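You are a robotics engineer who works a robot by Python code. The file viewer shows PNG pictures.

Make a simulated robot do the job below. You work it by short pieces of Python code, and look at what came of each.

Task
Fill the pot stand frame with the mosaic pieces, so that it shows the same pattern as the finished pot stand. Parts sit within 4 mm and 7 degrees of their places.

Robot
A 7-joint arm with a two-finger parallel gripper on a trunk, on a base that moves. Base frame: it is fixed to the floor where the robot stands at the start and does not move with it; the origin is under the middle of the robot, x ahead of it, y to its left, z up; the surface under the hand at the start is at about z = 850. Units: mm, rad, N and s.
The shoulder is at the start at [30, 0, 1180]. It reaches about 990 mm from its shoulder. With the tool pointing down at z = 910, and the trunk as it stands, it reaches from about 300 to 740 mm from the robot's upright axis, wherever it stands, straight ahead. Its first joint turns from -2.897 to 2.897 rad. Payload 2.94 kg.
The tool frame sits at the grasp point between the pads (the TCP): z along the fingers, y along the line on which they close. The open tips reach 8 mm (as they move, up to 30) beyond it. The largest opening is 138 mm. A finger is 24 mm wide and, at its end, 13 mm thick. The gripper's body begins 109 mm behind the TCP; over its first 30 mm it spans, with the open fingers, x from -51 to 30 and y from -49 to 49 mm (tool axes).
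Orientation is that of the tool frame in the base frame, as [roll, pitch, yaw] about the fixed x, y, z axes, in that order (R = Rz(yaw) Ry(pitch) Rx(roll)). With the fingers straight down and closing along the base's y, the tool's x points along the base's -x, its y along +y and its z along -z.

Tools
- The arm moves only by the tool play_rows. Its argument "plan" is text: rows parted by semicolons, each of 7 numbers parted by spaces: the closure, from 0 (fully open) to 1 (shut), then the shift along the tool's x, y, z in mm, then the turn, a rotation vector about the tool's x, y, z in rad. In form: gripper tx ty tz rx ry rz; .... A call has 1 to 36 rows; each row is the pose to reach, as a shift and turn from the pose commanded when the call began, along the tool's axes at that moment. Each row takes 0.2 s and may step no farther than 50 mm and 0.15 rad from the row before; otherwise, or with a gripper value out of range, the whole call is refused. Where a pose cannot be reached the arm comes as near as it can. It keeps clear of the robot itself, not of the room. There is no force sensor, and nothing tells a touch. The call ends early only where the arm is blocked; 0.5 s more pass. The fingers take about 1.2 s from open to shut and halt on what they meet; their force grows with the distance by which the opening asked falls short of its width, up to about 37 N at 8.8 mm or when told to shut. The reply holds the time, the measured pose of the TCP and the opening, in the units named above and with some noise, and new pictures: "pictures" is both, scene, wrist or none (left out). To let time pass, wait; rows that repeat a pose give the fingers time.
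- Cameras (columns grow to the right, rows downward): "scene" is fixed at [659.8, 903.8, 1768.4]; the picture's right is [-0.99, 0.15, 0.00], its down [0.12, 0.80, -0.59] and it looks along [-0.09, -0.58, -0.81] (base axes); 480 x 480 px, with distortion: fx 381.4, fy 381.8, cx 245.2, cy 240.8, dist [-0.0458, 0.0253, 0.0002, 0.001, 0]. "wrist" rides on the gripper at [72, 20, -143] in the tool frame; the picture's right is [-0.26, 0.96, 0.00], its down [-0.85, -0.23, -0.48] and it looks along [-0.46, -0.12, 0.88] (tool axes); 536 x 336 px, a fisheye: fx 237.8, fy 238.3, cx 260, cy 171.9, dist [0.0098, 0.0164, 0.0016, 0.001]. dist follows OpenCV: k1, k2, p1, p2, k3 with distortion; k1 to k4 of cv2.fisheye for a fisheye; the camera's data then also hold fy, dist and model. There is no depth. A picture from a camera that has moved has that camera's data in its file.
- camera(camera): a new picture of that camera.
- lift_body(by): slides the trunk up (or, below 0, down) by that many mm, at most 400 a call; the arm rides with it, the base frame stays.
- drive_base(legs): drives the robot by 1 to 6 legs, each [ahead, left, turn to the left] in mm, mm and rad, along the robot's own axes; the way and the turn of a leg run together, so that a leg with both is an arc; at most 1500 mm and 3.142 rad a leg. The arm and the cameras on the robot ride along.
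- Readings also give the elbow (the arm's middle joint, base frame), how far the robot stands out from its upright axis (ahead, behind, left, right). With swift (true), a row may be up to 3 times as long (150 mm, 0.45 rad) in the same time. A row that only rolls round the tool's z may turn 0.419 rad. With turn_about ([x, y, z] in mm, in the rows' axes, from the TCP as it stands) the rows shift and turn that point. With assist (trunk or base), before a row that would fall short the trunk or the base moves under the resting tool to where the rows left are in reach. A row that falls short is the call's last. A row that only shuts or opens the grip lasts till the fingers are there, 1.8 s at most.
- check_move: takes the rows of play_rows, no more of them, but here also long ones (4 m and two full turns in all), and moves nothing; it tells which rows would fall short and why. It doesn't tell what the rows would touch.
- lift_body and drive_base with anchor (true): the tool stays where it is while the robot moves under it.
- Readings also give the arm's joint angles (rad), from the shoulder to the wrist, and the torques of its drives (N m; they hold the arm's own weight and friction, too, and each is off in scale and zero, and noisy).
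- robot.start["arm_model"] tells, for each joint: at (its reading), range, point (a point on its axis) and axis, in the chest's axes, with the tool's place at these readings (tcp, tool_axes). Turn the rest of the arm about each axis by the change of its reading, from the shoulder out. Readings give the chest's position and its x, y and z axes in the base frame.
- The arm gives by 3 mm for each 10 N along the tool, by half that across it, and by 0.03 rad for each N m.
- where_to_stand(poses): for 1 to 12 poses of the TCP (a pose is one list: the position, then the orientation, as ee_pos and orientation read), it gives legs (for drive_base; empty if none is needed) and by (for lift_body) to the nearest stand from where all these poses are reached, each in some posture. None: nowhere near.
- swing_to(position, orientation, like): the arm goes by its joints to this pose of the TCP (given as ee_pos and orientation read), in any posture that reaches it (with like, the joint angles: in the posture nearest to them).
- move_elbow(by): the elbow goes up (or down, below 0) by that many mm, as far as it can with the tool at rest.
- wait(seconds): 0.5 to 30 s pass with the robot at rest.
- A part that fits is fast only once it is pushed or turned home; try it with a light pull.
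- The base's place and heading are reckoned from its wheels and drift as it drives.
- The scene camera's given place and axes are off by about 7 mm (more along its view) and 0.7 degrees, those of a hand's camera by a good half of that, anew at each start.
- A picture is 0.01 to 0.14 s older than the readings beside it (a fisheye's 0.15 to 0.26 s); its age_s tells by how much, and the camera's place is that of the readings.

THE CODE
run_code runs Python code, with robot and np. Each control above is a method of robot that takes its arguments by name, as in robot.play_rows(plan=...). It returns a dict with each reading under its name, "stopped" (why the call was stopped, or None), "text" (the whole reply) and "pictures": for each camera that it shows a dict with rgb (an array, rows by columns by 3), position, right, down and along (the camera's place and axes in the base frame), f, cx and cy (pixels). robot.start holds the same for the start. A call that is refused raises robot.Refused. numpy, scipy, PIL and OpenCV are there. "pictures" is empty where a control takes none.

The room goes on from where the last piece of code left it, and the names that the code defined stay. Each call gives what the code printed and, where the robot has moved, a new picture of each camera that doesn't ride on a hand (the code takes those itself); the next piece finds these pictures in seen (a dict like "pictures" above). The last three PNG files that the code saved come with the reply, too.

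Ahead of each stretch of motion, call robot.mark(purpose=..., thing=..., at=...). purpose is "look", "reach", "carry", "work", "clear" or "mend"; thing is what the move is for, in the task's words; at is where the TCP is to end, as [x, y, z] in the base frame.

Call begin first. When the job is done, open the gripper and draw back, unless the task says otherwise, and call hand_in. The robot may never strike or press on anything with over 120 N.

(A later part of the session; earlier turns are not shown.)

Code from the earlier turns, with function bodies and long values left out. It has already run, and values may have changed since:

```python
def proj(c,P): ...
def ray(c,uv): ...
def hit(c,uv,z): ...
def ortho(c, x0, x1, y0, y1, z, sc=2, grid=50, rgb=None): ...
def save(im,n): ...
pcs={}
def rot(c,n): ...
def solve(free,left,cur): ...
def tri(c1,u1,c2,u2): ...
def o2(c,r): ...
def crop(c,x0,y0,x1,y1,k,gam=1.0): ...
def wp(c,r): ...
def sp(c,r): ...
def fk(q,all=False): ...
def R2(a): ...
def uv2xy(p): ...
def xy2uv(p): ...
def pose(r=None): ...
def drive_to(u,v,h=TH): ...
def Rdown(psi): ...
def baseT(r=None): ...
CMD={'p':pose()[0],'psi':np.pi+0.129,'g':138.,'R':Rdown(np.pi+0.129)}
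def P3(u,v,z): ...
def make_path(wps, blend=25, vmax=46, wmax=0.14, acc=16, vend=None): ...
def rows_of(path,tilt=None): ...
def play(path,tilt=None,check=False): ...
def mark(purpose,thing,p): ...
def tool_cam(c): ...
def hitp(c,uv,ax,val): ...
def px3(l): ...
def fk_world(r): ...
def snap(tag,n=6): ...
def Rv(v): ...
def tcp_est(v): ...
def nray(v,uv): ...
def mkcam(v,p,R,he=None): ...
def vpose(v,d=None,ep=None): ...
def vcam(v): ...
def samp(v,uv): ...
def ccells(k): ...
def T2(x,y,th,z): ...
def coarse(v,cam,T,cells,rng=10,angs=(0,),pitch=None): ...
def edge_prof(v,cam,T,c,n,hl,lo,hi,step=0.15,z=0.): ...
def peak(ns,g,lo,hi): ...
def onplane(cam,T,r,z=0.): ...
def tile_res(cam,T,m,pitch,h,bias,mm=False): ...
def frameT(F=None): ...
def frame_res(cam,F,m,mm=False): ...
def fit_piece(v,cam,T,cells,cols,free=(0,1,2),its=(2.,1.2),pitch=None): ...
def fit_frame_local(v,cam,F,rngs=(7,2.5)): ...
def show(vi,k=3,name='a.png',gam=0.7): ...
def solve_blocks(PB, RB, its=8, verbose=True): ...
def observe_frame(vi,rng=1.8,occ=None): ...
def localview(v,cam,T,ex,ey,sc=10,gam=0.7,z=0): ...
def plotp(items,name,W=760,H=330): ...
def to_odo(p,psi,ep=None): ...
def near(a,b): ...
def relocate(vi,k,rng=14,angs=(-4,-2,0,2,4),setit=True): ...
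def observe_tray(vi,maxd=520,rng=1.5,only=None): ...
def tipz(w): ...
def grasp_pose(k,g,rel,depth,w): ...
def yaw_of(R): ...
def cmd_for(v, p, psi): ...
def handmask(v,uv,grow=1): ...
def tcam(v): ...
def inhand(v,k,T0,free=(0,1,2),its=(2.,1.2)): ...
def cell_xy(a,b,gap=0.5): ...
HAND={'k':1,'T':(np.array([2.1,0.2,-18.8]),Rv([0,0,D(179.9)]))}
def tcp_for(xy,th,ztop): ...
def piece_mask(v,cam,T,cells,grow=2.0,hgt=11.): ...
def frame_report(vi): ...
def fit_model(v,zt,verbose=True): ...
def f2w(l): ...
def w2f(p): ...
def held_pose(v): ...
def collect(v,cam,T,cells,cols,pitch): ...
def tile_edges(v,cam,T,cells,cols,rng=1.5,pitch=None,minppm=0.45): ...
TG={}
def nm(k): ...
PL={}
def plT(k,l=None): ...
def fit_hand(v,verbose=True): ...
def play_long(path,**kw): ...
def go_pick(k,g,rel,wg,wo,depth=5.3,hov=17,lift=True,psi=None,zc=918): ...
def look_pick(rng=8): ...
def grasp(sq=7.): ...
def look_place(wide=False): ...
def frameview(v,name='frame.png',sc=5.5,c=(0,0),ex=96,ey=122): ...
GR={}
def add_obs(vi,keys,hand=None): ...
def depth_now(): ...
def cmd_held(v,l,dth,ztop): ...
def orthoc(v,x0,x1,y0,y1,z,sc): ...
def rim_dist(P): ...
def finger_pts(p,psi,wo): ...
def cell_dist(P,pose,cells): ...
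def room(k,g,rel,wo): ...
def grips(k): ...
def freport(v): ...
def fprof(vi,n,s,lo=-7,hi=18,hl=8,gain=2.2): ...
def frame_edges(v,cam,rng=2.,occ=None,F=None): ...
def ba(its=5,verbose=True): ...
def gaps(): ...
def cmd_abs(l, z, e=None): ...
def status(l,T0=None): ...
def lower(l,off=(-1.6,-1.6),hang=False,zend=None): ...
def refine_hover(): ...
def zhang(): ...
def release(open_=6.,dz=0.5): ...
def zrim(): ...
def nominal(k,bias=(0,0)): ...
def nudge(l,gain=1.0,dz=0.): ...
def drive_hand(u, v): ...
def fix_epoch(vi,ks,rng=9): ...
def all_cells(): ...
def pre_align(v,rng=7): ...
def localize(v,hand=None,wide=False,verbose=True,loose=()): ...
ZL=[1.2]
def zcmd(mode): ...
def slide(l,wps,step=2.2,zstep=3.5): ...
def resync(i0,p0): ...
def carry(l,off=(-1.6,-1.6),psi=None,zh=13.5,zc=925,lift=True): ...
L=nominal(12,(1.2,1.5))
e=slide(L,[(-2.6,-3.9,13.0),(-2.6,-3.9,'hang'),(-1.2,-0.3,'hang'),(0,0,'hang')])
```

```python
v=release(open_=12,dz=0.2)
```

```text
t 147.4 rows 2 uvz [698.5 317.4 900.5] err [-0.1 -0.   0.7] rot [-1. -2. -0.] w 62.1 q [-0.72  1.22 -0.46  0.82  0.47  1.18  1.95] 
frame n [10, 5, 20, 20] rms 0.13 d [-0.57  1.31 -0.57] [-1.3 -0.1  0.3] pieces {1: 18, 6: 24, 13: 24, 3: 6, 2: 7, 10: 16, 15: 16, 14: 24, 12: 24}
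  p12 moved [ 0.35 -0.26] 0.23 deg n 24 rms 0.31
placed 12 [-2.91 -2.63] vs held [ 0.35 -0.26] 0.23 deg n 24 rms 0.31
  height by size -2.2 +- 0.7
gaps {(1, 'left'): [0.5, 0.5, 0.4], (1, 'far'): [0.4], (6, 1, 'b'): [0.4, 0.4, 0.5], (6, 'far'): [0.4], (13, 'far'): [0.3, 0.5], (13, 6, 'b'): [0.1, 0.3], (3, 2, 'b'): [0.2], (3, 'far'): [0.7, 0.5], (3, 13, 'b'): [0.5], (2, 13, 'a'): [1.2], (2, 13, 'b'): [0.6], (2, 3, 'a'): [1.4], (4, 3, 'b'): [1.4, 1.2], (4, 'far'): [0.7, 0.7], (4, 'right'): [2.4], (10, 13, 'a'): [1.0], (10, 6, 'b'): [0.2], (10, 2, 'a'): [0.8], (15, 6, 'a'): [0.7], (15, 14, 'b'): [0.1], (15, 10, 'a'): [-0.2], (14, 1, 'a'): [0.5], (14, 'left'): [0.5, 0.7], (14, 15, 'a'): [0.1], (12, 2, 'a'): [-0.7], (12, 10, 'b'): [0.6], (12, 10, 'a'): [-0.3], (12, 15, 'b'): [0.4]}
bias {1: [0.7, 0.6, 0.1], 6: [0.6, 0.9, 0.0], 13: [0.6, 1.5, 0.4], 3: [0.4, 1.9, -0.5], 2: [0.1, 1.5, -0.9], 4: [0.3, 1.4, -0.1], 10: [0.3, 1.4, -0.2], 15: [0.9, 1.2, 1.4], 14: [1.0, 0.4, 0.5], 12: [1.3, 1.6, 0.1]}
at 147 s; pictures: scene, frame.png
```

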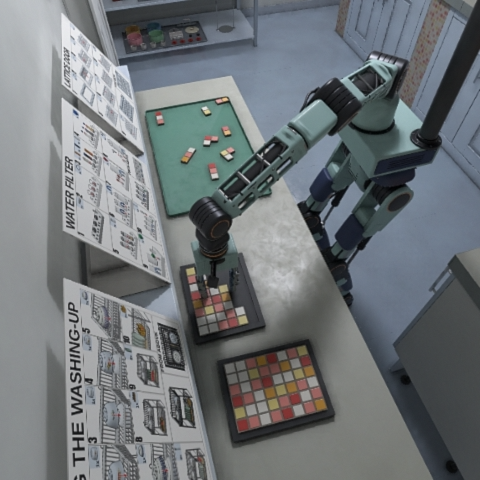

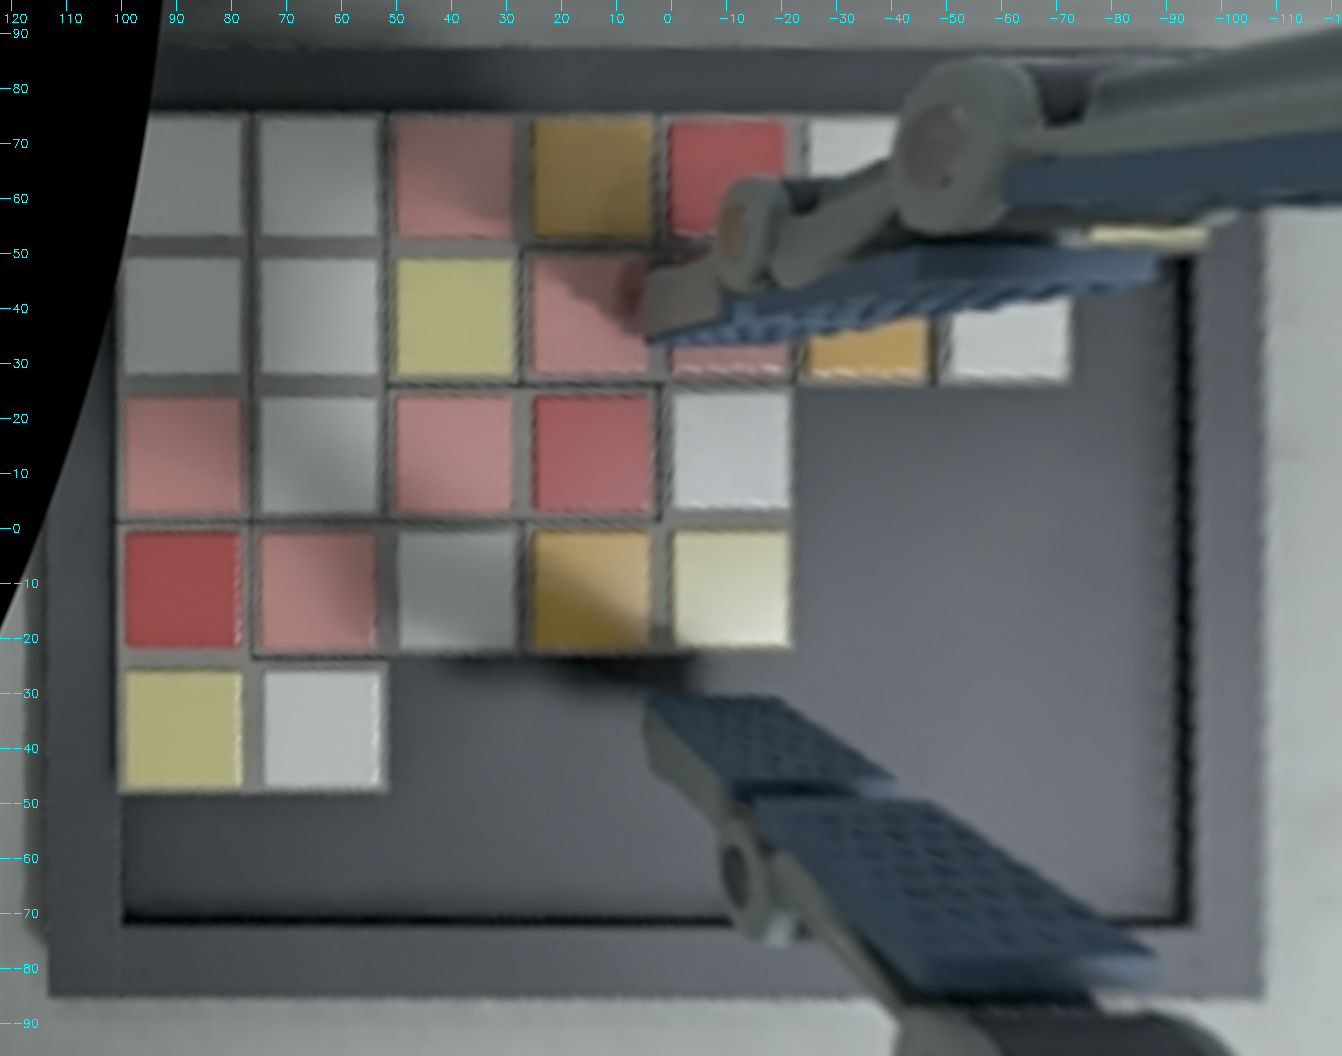

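```python
f=go_pick(17,(0,0),np.pi,24.6,33,depth=3.6)
```

```text
t 152.4 rows 22 uvz [ 542.5 -469.7  905.3] err [-1.3  0.2  0.2] rot [-3. -0.  1.] w 32.3 q [ 0.55  1.   -0.43  1.27  0.44  0.97  0.35] 
piece 17 score 37 n 14 rms 0.12 shift [-1.2 -0.2 -0. ]
at 152 s; pictures: scene, pick.png
```

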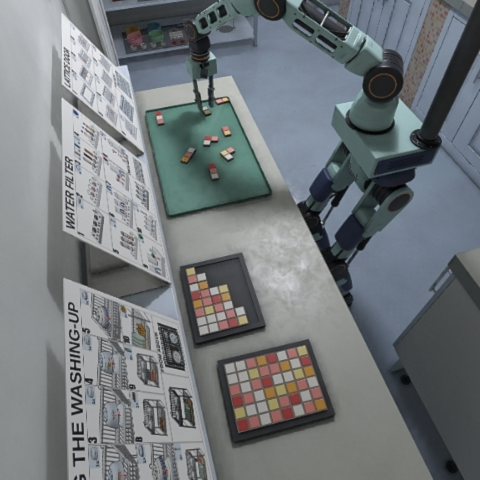

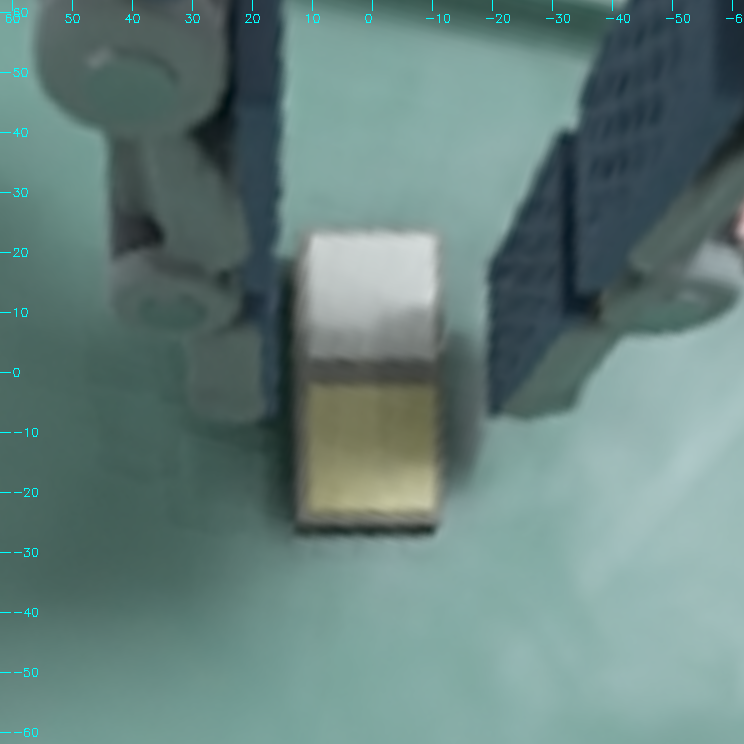

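```python
refine_hover()
grasp()
L=nominal(17,(0.9,1.6)); print(L)
v=carry(L,off=(-2.4,-2.0)); gaps()
```

```text
hover lag [-0.21  0.65  0.07] zt 867.86 zf 872.22 [17]
corr [ -0.1  -0.6 -17. ] -0.0 deg
t 154.4 rows 6 uvz [ 542.4 -470.7  887.2] err [-1.2 -0.2 -0.9] rot [-3. -0.  2.] w 24.8 q [ 0.56  1.02 -0.42  1.27  0.44  0.94  0.34] 
in hand [ -0.19   0.2  -20.13] dy 0.00 dz -0.05 dyaw -0.04 n 7 rms 0.19
depth 3.8 w 24.8
[ 13.5        -48.8          1.57079633]
t 159.9 rows 26 uvz [706.7 273.5 905.6] err [-0.7  0.3 -0.2] rot [ 6. -9.  2.] w 24.8 q [-0.37  1.12  0.24  0.95 -0.25  1.09 -0.96] 
in hand [  0.4    0.2  -20.08] dy -0.00 dz -0.00 dyaw 0.03 n 7 rms 0.33
frame n [8, 2, 35, 25] rms 0.14 d [-0.29 -2.22  1.54] [0.2 0.2 3.3] pieces {13: 10, 2: 5, 4: 17, 10: 8}
held at [ 12.63 -53.52] z 14.8 yaw 0.34 w 24.8
bias now [ 0.03 -3.12] lag [-0.12 -1.97  1.28] tq [0.74, -24.56, 1.33, -7.23, 0.13, 0.21, -0.06]
gaps {(1, 'left'): [0.5, 0.5, 0.4], (1, 'far'): [0.4], (6, 1, 'b'): [0.4, 0.4, 0.5], (6, 'far'): [0.4], (13, 'far'): [0.3, 0.4], (13, 6, 'b'): [0.1, 0.3], (3, 2, 'b'): [0.3], (3, 'far'): [0.7, 0.5], (3, 13, 'b'): [0.4], (2, 13, 'a'): [1.2], (2, 13, 'b'): [0.4], (2, 3, 'a'): [1.3], (4, 3, 'b'): [1.6, 1.4], (4, 'far'): [0.7, 0.7], (4, 'right'): [2.2], (10, 13, 'a'): [0.9], (10, 6, 'b'): [0.3], (10, 2, 'a'): [0.7], (15, 6, 'a'): [0.7], (15, 14, 'b'): [0.1], (15, 10, 'a'): [-0.2], (14, 1, 'a'): [0.5], (14, 'left'): [0.5, 0.7], (14, 15, 'a'): [0.1], (12, 2, 'a'): [-0.7], (12, 10, 'b'): [0.4], (12, 10, 'a'): [-0.3], (12, 15, 'b'): [0.4]}
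bias {1: [0.7, 0.6, 0.1], 6: [0.6, 0.9, 0.0], 13: [0.6, 1.4, 0.4], 3: [0.4, 1.9, -0.5], 2: [0.1, 1.6, -0.9], 4: [0.3, 1.1, -0.1], 10: [0.3, 1.3, -0.1], 15: [0.9, 1.2, 1.4], 14: [1.0, 0.4, 0.5], 12: [1.3, 1.6, 0.1]}
at 160 s; pictures: scene, grip.png, frame.png
```

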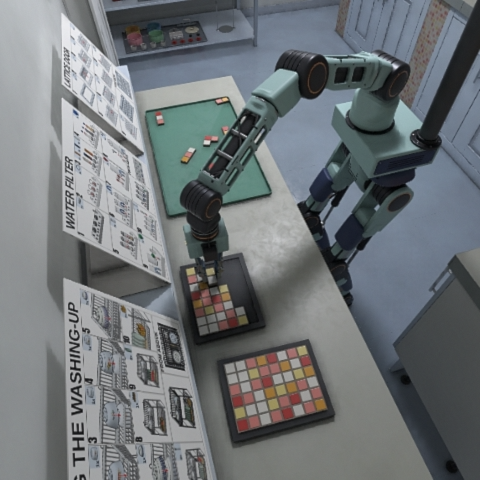

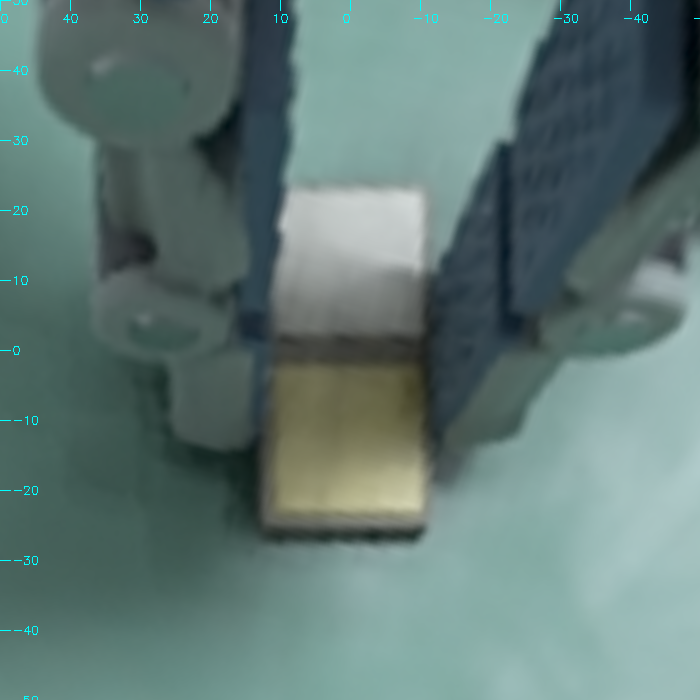

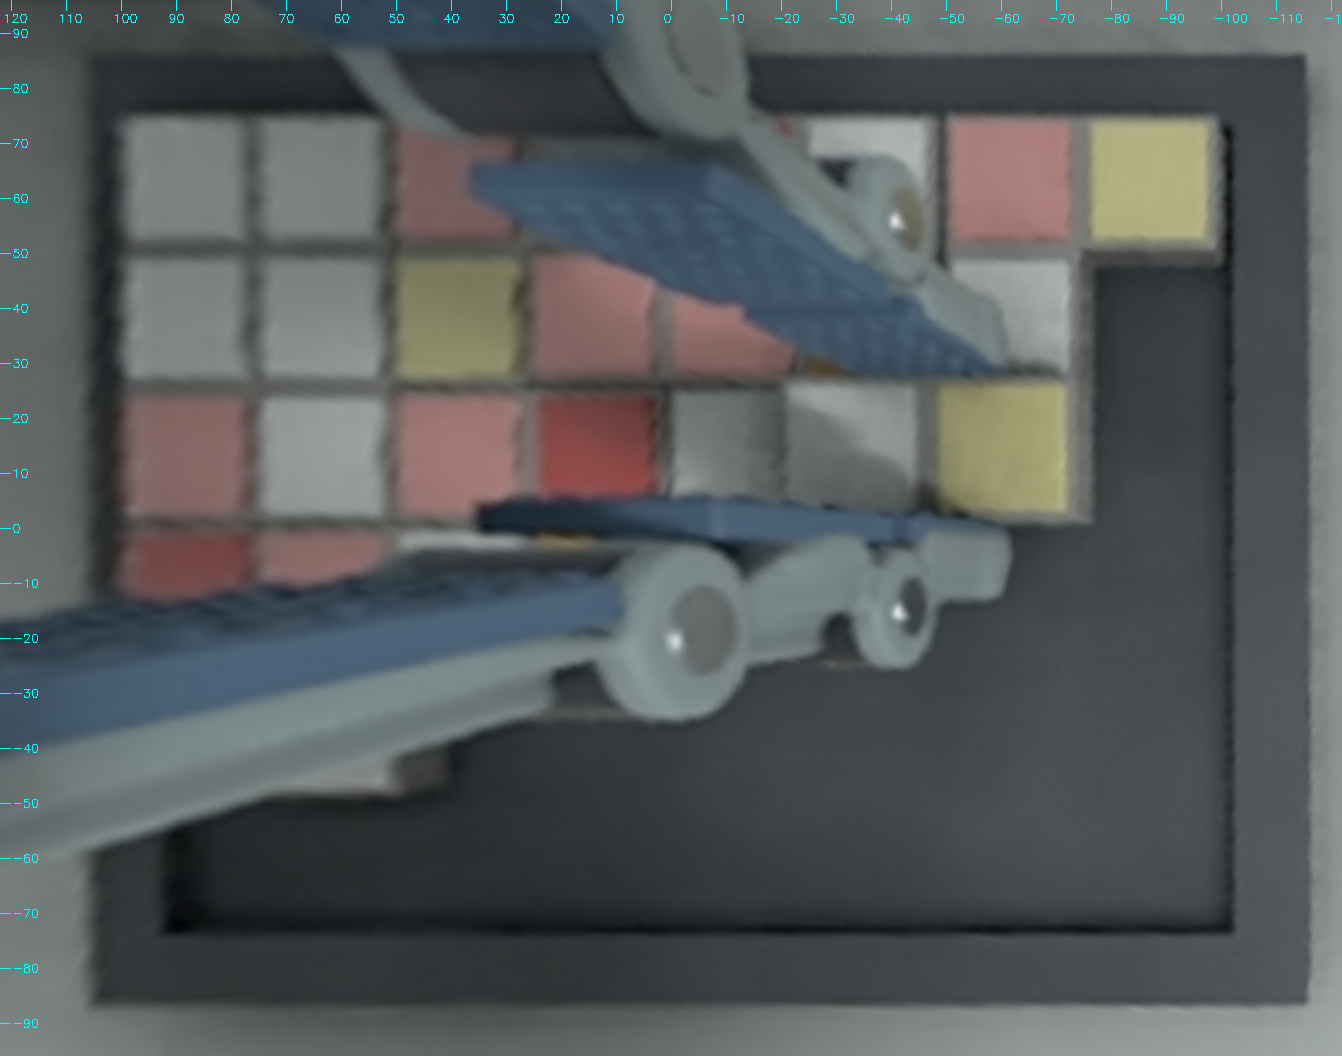

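```python
print(CMD, HAND)
print(L)
status()
import inspect
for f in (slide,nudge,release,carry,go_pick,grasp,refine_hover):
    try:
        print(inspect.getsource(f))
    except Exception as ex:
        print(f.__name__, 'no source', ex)
```

```text
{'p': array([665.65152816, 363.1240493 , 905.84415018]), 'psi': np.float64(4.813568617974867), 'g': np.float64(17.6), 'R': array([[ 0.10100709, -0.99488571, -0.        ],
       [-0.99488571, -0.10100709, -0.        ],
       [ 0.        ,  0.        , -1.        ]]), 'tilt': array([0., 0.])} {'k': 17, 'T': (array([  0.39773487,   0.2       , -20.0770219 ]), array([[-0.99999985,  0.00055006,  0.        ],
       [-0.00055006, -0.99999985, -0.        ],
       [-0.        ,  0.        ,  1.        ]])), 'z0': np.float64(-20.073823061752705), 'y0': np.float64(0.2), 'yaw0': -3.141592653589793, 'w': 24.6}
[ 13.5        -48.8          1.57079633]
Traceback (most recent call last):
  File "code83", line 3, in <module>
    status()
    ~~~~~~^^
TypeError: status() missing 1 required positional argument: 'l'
at 160 s; pictures: none, as the robot has not moved
```

```python
import inspect
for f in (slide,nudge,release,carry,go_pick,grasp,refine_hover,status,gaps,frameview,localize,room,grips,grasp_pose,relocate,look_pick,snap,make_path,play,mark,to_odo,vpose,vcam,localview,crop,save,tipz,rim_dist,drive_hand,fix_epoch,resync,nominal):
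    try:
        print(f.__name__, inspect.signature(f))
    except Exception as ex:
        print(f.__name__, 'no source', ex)
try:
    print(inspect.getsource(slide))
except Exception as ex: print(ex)
status(L)
print(GR)
```

```text
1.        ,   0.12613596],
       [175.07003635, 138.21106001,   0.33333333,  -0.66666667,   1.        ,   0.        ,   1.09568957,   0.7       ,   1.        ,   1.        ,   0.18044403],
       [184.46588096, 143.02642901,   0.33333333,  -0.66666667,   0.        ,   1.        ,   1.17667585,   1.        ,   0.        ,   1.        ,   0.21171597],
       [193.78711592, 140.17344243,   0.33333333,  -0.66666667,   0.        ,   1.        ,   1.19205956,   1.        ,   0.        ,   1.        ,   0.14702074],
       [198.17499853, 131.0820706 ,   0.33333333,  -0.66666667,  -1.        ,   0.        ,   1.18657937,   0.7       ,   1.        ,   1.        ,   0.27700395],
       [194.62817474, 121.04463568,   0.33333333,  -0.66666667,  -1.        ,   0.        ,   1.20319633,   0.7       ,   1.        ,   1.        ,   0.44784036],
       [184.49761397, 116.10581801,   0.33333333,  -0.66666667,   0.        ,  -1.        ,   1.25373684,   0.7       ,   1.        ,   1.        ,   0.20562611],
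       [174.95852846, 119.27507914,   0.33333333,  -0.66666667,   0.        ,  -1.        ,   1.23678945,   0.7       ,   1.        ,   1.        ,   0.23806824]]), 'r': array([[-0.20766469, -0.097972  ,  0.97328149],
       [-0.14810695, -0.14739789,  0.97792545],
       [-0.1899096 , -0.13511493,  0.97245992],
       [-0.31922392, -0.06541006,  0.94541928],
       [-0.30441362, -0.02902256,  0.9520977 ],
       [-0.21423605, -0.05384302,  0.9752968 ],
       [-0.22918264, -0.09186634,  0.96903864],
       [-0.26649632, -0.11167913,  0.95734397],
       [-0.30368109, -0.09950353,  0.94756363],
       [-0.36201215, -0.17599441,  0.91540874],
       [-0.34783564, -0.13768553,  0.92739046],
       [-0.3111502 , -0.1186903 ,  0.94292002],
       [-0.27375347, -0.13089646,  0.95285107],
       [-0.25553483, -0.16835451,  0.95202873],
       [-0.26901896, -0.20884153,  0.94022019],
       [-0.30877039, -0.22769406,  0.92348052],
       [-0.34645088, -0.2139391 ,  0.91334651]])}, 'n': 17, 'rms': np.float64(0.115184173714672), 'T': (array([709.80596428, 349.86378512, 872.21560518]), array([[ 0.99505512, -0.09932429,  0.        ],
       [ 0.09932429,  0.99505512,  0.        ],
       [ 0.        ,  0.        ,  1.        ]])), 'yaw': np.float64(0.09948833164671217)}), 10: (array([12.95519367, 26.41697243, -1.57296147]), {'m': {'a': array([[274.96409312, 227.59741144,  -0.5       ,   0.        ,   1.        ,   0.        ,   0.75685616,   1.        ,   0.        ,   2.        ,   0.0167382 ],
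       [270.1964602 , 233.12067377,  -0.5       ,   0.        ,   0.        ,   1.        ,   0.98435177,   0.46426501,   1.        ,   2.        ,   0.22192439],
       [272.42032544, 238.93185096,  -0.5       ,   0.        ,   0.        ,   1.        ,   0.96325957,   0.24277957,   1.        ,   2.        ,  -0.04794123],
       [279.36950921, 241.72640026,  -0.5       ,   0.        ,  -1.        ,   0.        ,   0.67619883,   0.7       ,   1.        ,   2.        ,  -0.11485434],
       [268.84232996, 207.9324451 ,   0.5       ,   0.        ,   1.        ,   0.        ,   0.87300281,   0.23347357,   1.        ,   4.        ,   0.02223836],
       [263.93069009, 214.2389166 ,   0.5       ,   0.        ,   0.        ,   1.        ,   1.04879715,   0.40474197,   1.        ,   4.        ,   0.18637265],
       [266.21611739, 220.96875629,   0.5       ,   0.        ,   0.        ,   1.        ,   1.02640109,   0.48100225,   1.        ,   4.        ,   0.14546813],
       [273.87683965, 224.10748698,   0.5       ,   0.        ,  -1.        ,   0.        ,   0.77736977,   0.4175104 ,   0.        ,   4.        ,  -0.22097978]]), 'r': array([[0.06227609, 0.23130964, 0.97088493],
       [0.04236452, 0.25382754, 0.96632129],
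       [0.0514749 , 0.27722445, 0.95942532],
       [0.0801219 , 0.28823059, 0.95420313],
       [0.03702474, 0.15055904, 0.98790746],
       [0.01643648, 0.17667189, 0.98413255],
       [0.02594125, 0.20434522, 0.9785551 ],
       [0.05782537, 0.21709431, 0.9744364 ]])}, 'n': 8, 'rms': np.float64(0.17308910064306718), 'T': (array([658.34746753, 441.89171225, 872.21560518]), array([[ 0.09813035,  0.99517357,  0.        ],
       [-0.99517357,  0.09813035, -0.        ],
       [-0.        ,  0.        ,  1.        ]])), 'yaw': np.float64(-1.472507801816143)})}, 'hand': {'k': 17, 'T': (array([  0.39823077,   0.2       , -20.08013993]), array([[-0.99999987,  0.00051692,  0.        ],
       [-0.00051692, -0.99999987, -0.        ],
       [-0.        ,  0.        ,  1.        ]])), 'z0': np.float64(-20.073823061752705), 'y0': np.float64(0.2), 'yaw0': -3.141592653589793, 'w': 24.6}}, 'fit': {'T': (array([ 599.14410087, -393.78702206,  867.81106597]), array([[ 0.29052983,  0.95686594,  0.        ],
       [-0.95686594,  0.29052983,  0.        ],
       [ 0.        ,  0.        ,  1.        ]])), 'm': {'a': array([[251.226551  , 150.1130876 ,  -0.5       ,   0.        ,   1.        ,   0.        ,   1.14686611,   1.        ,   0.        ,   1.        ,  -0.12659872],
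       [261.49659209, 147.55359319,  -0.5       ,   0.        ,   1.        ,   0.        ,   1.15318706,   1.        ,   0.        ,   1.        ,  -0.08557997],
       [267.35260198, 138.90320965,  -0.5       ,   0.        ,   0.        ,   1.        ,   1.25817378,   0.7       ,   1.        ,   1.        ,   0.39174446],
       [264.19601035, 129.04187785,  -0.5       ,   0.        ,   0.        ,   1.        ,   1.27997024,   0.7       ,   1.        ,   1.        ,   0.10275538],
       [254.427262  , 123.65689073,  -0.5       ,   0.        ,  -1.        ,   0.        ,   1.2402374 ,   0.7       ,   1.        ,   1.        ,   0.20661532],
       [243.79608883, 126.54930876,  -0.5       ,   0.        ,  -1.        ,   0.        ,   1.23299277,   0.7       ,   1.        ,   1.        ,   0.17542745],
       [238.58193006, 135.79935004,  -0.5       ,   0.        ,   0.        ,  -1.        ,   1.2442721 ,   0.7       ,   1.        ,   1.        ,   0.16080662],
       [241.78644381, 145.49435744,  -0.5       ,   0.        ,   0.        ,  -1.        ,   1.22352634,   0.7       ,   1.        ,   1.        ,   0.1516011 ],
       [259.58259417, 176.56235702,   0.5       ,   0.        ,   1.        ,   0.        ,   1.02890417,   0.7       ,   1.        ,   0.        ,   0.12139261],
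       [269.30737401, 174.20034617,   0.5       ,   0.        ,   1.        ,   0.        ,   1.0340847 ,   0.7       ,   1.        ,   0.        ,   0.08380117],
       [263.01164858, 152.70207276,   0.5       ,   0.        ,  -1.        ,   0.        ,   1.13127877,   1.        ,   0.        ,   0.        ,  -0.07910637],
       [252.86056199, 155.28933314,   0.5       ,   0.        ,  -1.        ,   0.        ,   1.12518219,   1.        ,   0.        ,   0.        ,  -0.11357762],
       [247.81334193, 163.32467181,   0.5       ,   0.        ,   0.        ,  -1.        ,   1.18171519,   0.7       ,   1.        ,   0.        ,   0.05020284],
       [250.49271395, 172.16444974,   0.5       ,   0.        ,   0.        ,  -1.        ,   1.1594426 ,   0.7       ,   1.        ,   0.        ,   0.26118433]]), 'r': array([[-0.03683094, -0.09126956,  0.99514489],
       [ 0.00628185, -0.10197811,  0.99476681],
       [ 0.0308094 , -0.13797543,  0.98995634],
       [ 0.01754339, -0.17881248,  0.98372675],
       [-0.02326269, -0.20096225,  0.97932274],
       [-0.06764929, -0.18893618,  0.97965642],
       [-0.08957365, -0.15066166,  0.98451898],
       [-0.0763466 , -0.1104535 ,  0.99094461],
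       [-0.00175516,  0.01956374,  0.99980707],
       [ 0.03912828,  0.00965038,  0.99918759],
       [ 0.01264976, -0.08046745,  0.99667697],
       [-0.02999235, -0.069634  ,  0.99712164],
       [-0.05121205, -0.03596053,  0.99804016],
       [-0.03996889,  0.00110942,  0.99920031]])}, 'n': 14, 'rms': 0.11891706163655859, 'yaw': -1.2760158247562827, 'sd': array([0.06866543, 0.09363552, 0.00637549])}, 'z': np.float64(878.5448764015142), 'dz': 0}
at 160 s; pictures: none, as the robot has not moved
```

```python
status(L)
print(GR.keys())
```

```text
frame n [8, 2, 35, 25] rms 0.14 d [-0.28 -2.26  1.56] [0.3 0.3 3.1] pieces {13: 10, 2: 5, 4: 17, 10: 8}
held err [-0.87 -4.76  8.5   0.32] z 14.8 slip [-0.    0.   -0.01] lag [-0.11 -2.01  1.29] w 24.8
dict_keys(['k', 'g', 'rel', 'wg', 'wo', 'depth', 'v', 'fit', 'z', 'dz'])
at 160 s; pictures: none, as the robot has not moved
```

```python
frameview(GR['v']); 
gaps()
v=GR['v']; print(v.keys())
save(v['rgb'] if 'rgb' in v else v['img'],'w.png')
```

```text
gaps {(1, 'left'): [0.5, 0.5, 0.4], (1, 'far'): [0.4], (6, 1, 'b'): [0.4, 0.4, 0.5], (6, 'far'): [0.4], (13, 'far'): [0.2, 0.4], (13, 6, 'b'): [0.2, 0.4], (3, 2, 'b'): [0.4], (3, 'far'): [0.7, 0.5], (3, 13, 'b'): [0.4], (2, 13, 'a'): [1.2], (2, 13, 'b'): [0.3], (2, 3, 'a'): [1.3], (4, 3, 'b'): [1.7, 1.5], (4, 'far'): [0.7, 0.7], (4, 'right'): [2.2], (10, 13, 'a'): [0.9], (10, 6, 'b'): [0.5], (10, 2, 'a'): [0.7], (15, 6, 'a'): [0.7], (15, 14, 'b'): [0.1], (15, 10, 'a'): [-0.1], (14, 1, 'a'): [0.5], (14, 'left'): [0.5, 0.7], (14, 15, 'a'): [0.1], (12, 2, 'a'): [-0.6], (12, 10, 'b'): [0.3], (12, 10, 'a'): [-0.2], (12, 15, 'b'): [0.4]}
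bias {1: [0.7, 0.6, 0.1], 6: [0.6, 0.9, 0.0], 13: [0.7, 1.4, 0.5], 3: [0.4, 1.9, -0.5], 2: [0.1, 1.7, -0.9], 4: [0.3, 1.1, -0.0], 10: [0.4, 1.2, -0.1], 15: [0.9, 1.2, 1.4], 14: [1.0, 0.4, 0.5], 12: [1.3, 1.6, 0.1]}
dict_keys(['position', 'right', 'down', 'along', 'f', 'cx', 'cy', 'fy', 'dist', 'model', 'age_s', 'rgb', 'f32', 'tp', 'tR', 'tag', 'w', 'ep', 'rd', 'cmd', 'spl', 'p0', 'R0', 'd', 'pre', 'fm', 'pl', 'hand'])
at 160 s; pictures: frame.png, w.png
```

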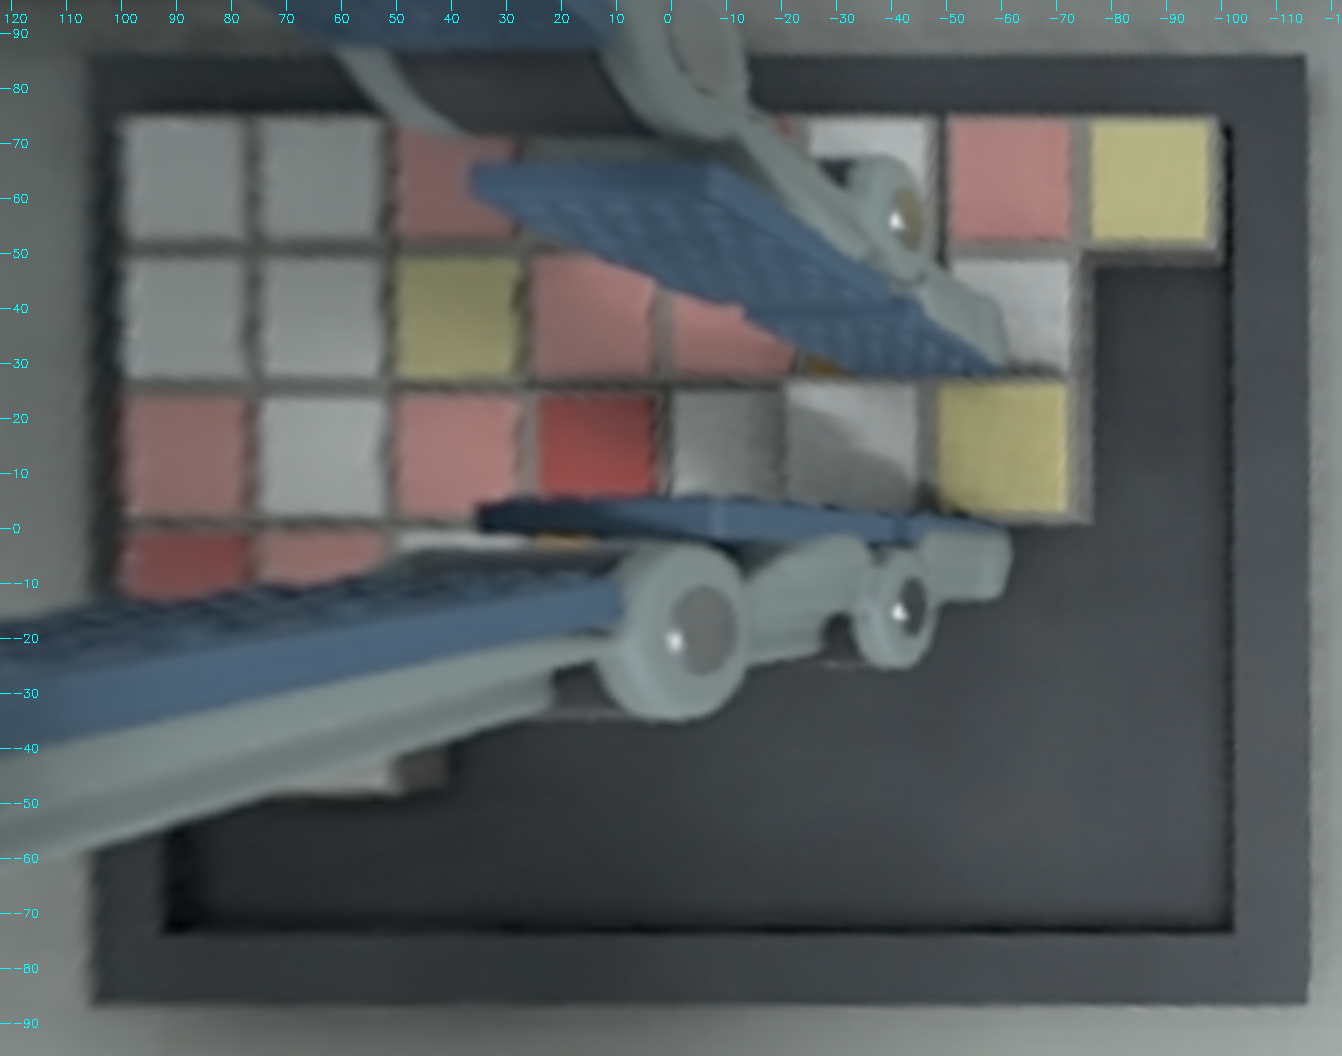

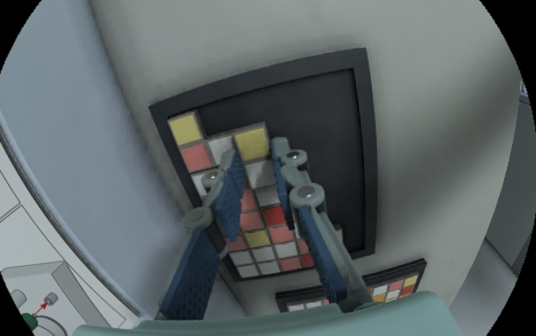

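```python
e=slide(L,[(-2.0,-3.5,13.0),(-2.0,-3.0,'hang'),(0,0,'hang')]); frameview(GR['v'])
```

```text
t 161.1 rows 5 uvz [707.9 275.9 898.3] err [-0.2 -2.  -1.7] rot [-6. -6. -2.] w 24.8 q [-0.38  1.14  0.24  0.92 -0.25  1.1  -0.94] 
frame n [8, 1, 37, 10] rms 0.15 d [-1.62 -1.11 -0.47] [1.5 0.  2.2] pieces {13: 9, 2: 6, 4: 19, 10: 8}
held err [-1.42 -0.57 -0.4  -0.27] z 6.8 slip [-0.05 -0.   -0.02] lag [-1.42 -2.57 -0.89] w 24.8
tq [-1.45, -23.63, 2.69, -8.0, 0.58, -0.27, 0.01]
at 161 s; pictures: scene, frame.png
```

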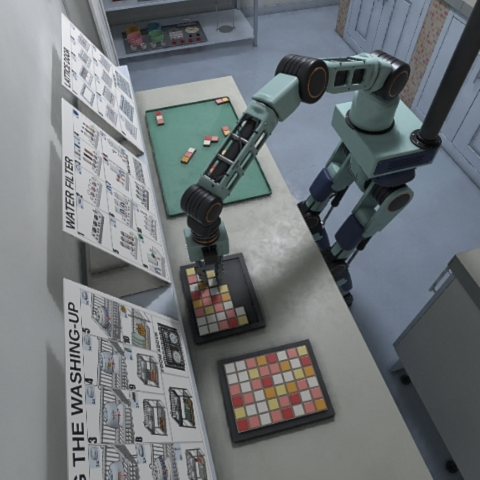

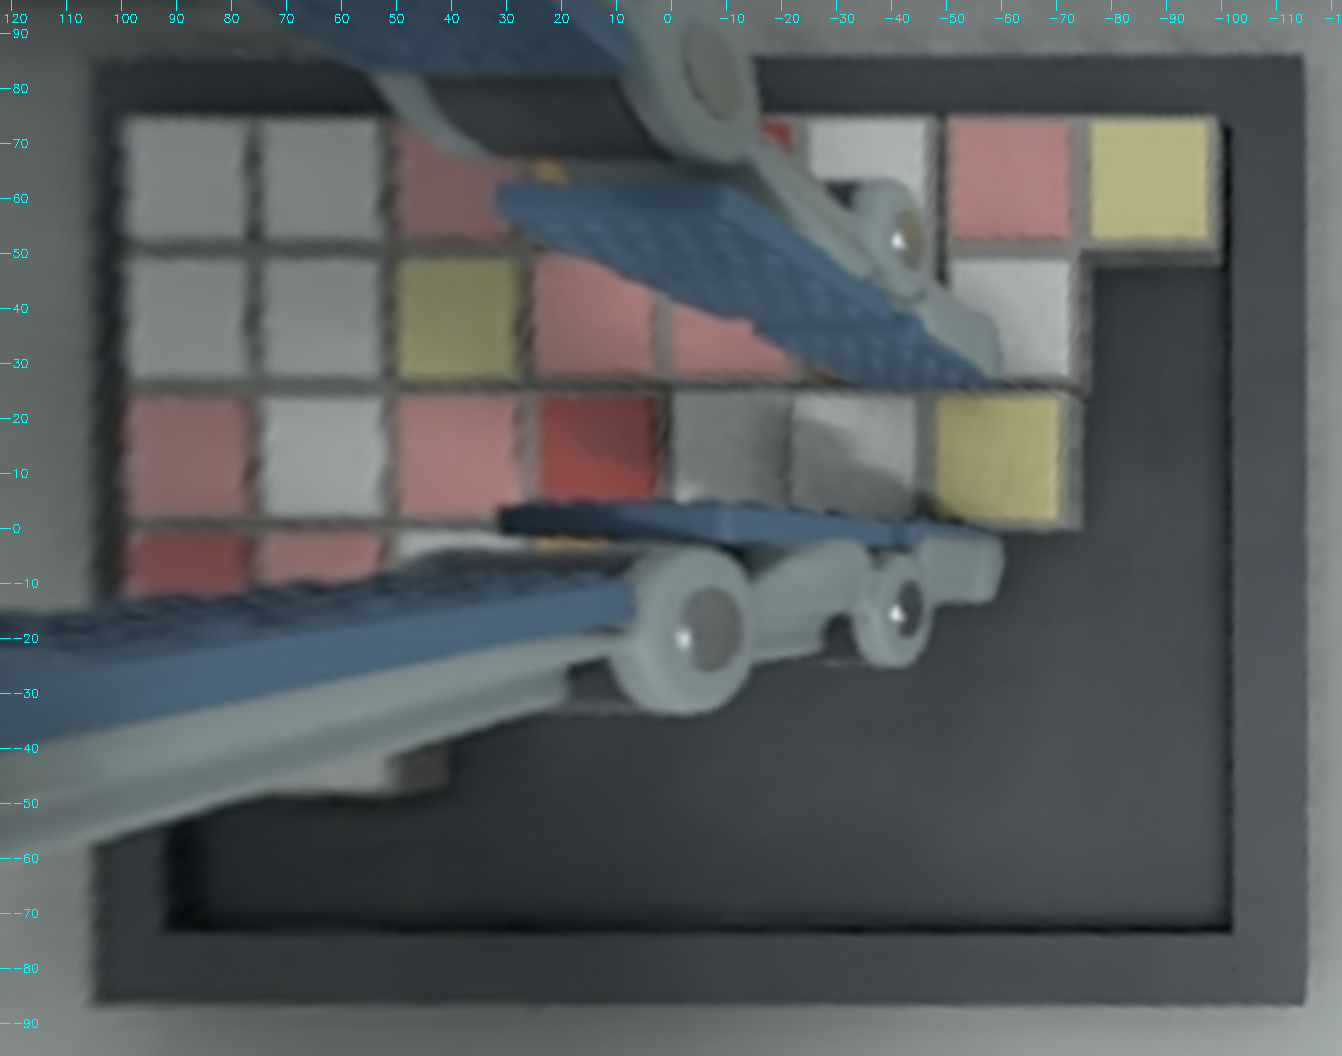

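```python
L=nominal(17,(0.9,1.2)); e=nudge(L,1.0,0.2)
```

```text
nudge [1.39 0.31 0.2 ] 0.00
t 161.6 rows 2 uvz [708.2 276.6 899.1] err [-1.4 -1.6 -1.1] rot [-7. -4. -2.] w 24.8 q [-0.38  1.15  0.24  0.91 -0.25  1.11 -0.94] 
frame n [8, 0, 38, 10] rms 0.12 d [-1.18 -0.53 -0.31] [ 0.3 -0.2  3.6] pieces {13: 10, 2: 5, 4: 19, 10: 8}
held err [-0.2   0.95 -0.59 -0.15] z 6.9 slip [ 0.02  0.   -0.01] lag [-1.68 -1.57 -1.07] w 24.8
tq [-1.52, -24.0, 2.36, -8.23, 0.57, -0.6, 0.02]
at 162 s; pictures: scene
```

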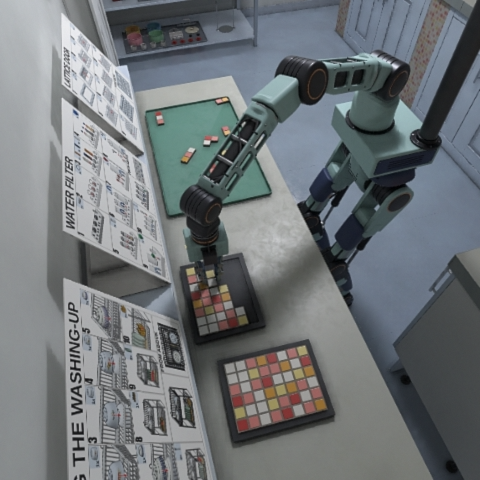

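```python
v=release(open_=12,dz=0.2)
```

```text
t 162.4 rows 2 uvz [709.5 277.7 899.1] err [-0.2 -0.4 -1.3] rot [ 2. -8.  0.] w 36.6 q [-0.38  1.14  0.24  0.92 -0.25  1.1  -0.95] 
frame n [7, 0, 37, 10] rms 0.09 d [-0.96  0.33 -0.41] [0.2 0.1 2.4] pieces {13: 12, 2: 9, 4: 19, 10: 13, 12: 8, 17: 16}
  p17 moved [-0.26 -0.52] -0.42 deg n 16 rms 0.15
placed 17 [ 13.04 -48.77] vs held [-0.26 -0.52] -0.42 deg n 16 rms 0.15
  height by size -0.3 +- 0.7
gaps {(1, 'left'): [0.5, 0.5, 0.4], (1, 'far'): [0.4], (6, 1, 'b'): [0.4, 0.4, 0.5], (6, 'far'): [0.4], (13, 'far'): [0.2, 0.4], (13, 6, 'b'): [0.3, 0.5], (3, 2, 'b'): [0.3], (3, 'far'): [0.7, 0.5], (3, 13, 'b'): [0.2], (2, 13, 'a'): [0.8], (2, 13, 'b'): [0.3], (2, 3, 'a'): [1.0], (4, 3, 'b'): [1.6, 1.4], (4, 'far'): [0.5, 0.6], (4, 'right'): [2.2], (10, 13, 'a'): [0.9], (10, 6, 'b'): [0.5], (10, 2, 'a'): [0.9], (15, 6, 'a'): [0.7], (15, 14, 'b'): [0.1], (15, 10, 'a'): [-0.1], (14, 1, 'a'): [0.5], (14, 'left'): [0.5, 0.7], (14, 15, 'a'): [0.1], (12, 2, 'a'): [-0.6], (12, 10, 'b'): [0.3], (12, 10, 'a'): [-0.3], (12, 15, 'b'): [0.4], (17, 4, 'a'): [0.9], (17, 3, 'a'): [0.5], (17, 12, 'b'): [0.7]}
bias {1: [0.7, 0.6, 0.1], 6: [0.6, 0.9, 0.0], 13: [0.7, 1.2, 0.4], 3: [0.4, 1.9, -0.5], 2: [0.4, 1.6, -1.0], 4: [0.4, 1.2, -0.1], 10: [0.4, 1.1, 0.1], 15: [0.9, 1.2, 1.4], 14: [1.0, 0.4, 0.5], 12: [1.5, 1.5, 0.1], 17: [0.4, 1.6, -0.6]}
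at 162 s; pictures: scene, frame.png
```

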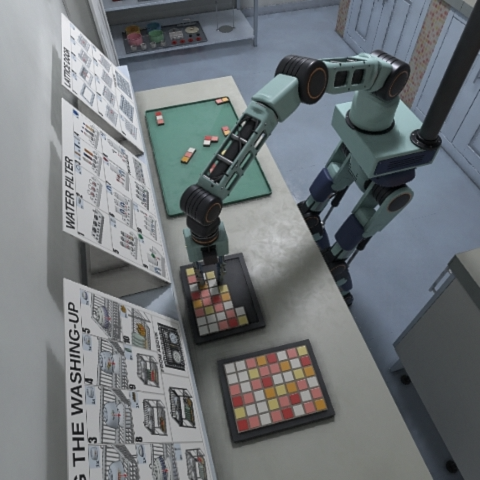

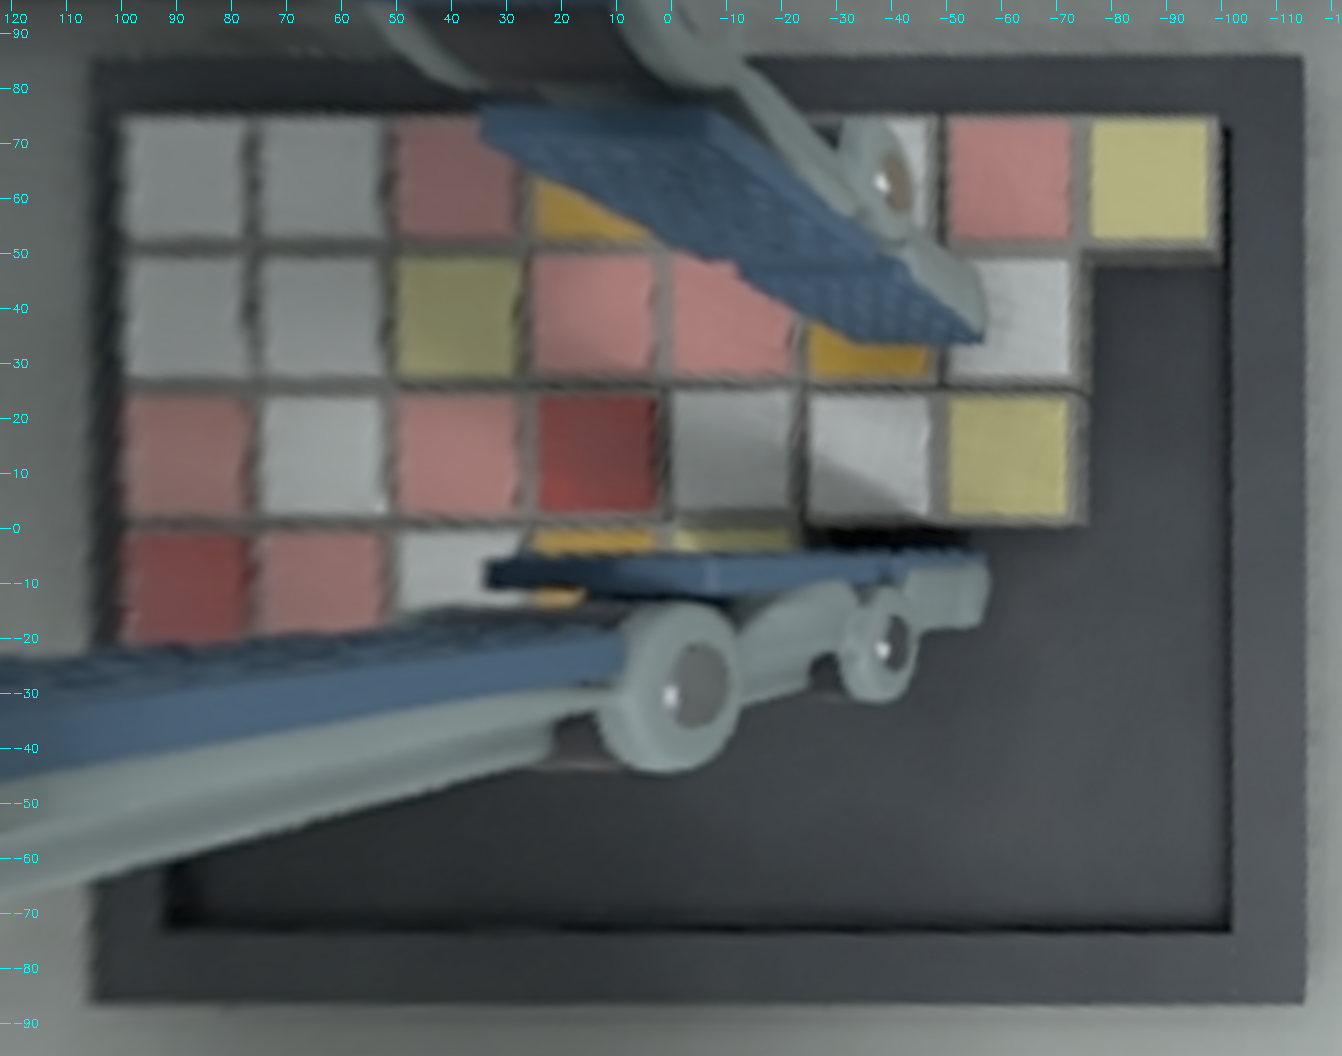

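```python
for k in (11,7,5,8,9,16,18):
    x,y,th=pcs[k]['pose']; print(k,pcs[k]['col'],xy2uv(np.array([x,y])).round(0),'th %.0f'%np.degrees(th),'target th %.0f'%np.degrees(TG[k]['th']),TG[k]['ab'].tolist() if hasattr(TG[k]['ab'],'tolist') else TG[k]['ab'])
    for nme,g,rel,w in grips(k):
        print('   ',nme,np.round(g,1),'%.0f'%np.degrees(rel),room(k,g,rel,w+8))
```

```text
11 OR [ 502. -324.] th -82 target th 0 [[3.0, 0.0], [4.0, 0.0]]
    across [0 0] 0 rim 28.2 other 13.0(9) self 4.0
    length [0 0] 90 rim 44.7 other 24.4(9) self 3.9
7 OPW [ 663. -237.] th -120 target th -90 [[2.0, 2.0], [2.0, 1.0], [2.0, 0.0]]
    across [0 0] 0 rim 83.8 other 54.4(9) self 4.0
    length [0 0] 90 rim 72.1 other 18.6(9) self 3.9
5 WPR [ 599. -132.] th -86 target th 90 [[0.0, 5.0], [0.0, 6.0], [0.0, 7.0]]
    across [0 0] 0 rim 123.4 other 39.8(8) self 4.0
    length [0 0] 90 rim 92.7 other 36.1(8) self 3.9
8 WYP [ 529. -202.] th -62 target th -90 [[1.0, 5.0], [1.0, 4.0], [0.0, 4.0]]
    across0 [-19.3   8.4] 0 rim 53.6 other 25.7(5) self 3.3
    across2 [  8.4 -19.3] 90 rim 47.6 other 39.3(9) self 3.4
    len01 [-4.2  8.4] 90 rim 64.5 other 38.2(9) self 3.9
    len12 [ 8.4 -4.2] 0 rim 39.9 other 27.2(5) self 3.9
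9 WRP [ 572. -292.] th -105 target th 90 [[0.0, 2.0], [0.0, 3.0], [1.0, 3.0]]
    across0 [-19.3   8.4] 0 rim 110.9 other 22.4(7) self 3.4
    across2 [  8.4 -19.3] 90 rim 84.6 other 14.8(11) self 3.4
    len01 [-4.2  8.4] 90 rim 110.3 other 22.6(7) self 3.9
    len12 [ 8.4 -4.2] 0 rim 77.3 other 9.7(11) self 3.9
16 PWR [ 725. -479.] th -83 target th 90 [[1.0, 0.0], [1.0, 1.0], [1.0, 2.0]]
    across [0 0] 0 rim 20.2 other 99.0(0) self 4.0
    length [0 0] 90 rim -0.7 other 99.0(0) self 3.9
18 PO [ 467. -514.] th -165 target th -90 [[0.0, 1.0], [0.0, 0.0]]
    across [0 0] 0 rim -15.7 other 99.0(0) self 4.0
    length [0 0] 90 rim -17.5 other 99.0(0) self 3.9
at 162 s; pictures: none, as the robot has not moved
```

```python
print(np.degrees(grasp_pose(11,(0,0),-np.pi/2,3.6,49.6)[1]))
go_pick(11,(0,0),-np.pi/2,49.6,58,depth=3.7)
```

```text
188.35364962666483
t 166.4 rows 18 uvz [ 501.3 -325.4  903.6] err [ 0.1 -0.2 -1.2] rot [-0. -1.  5.] w 56.5 q [ 0.56  0.68 -0.11  1.84  0.12  0.63 -0.76] 
piece 11 score 50 n 16 rms 0.07 shift [ 0.5 -2.9  0. ]
at 166 s; pictures: scene, pick.png
```

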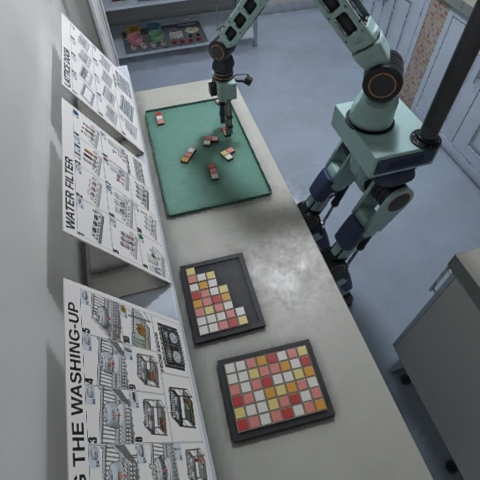

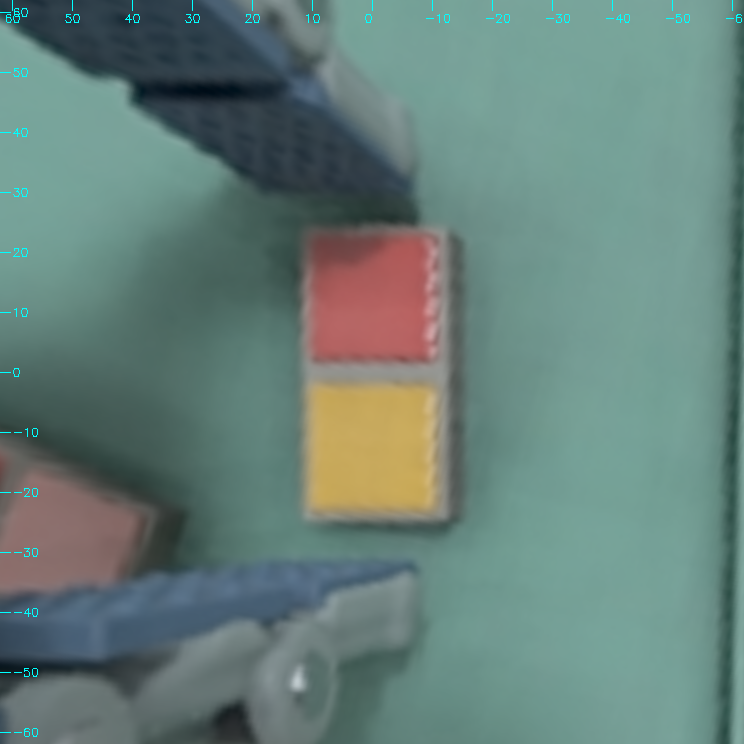

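```python
refine_hover(); grasp()
```

```text
hover lag [-0.52  1.74 -0.28] zt 867.96 zf 872.28 [8, 11]
corr [  0.6  -2.5 -16.7] -0.1 deg
t 168.5 rows 6 uvz [ 500.2 -327.5  886.7] err [-1.3  0.1 -1.4] rot [-3.  1. -6.] w 49.8 q [ 0.57  0.72 -0.11  1.83  0.12  0.6  -0.76] 
in hand [ -0.22   0.06 -19.87] dy -0.14 dz -0.02 dyaw 0.09 n 12 rms 0.09
depth 3.7 w 49.8
at 169 s; pictures: scene, grip.png
```

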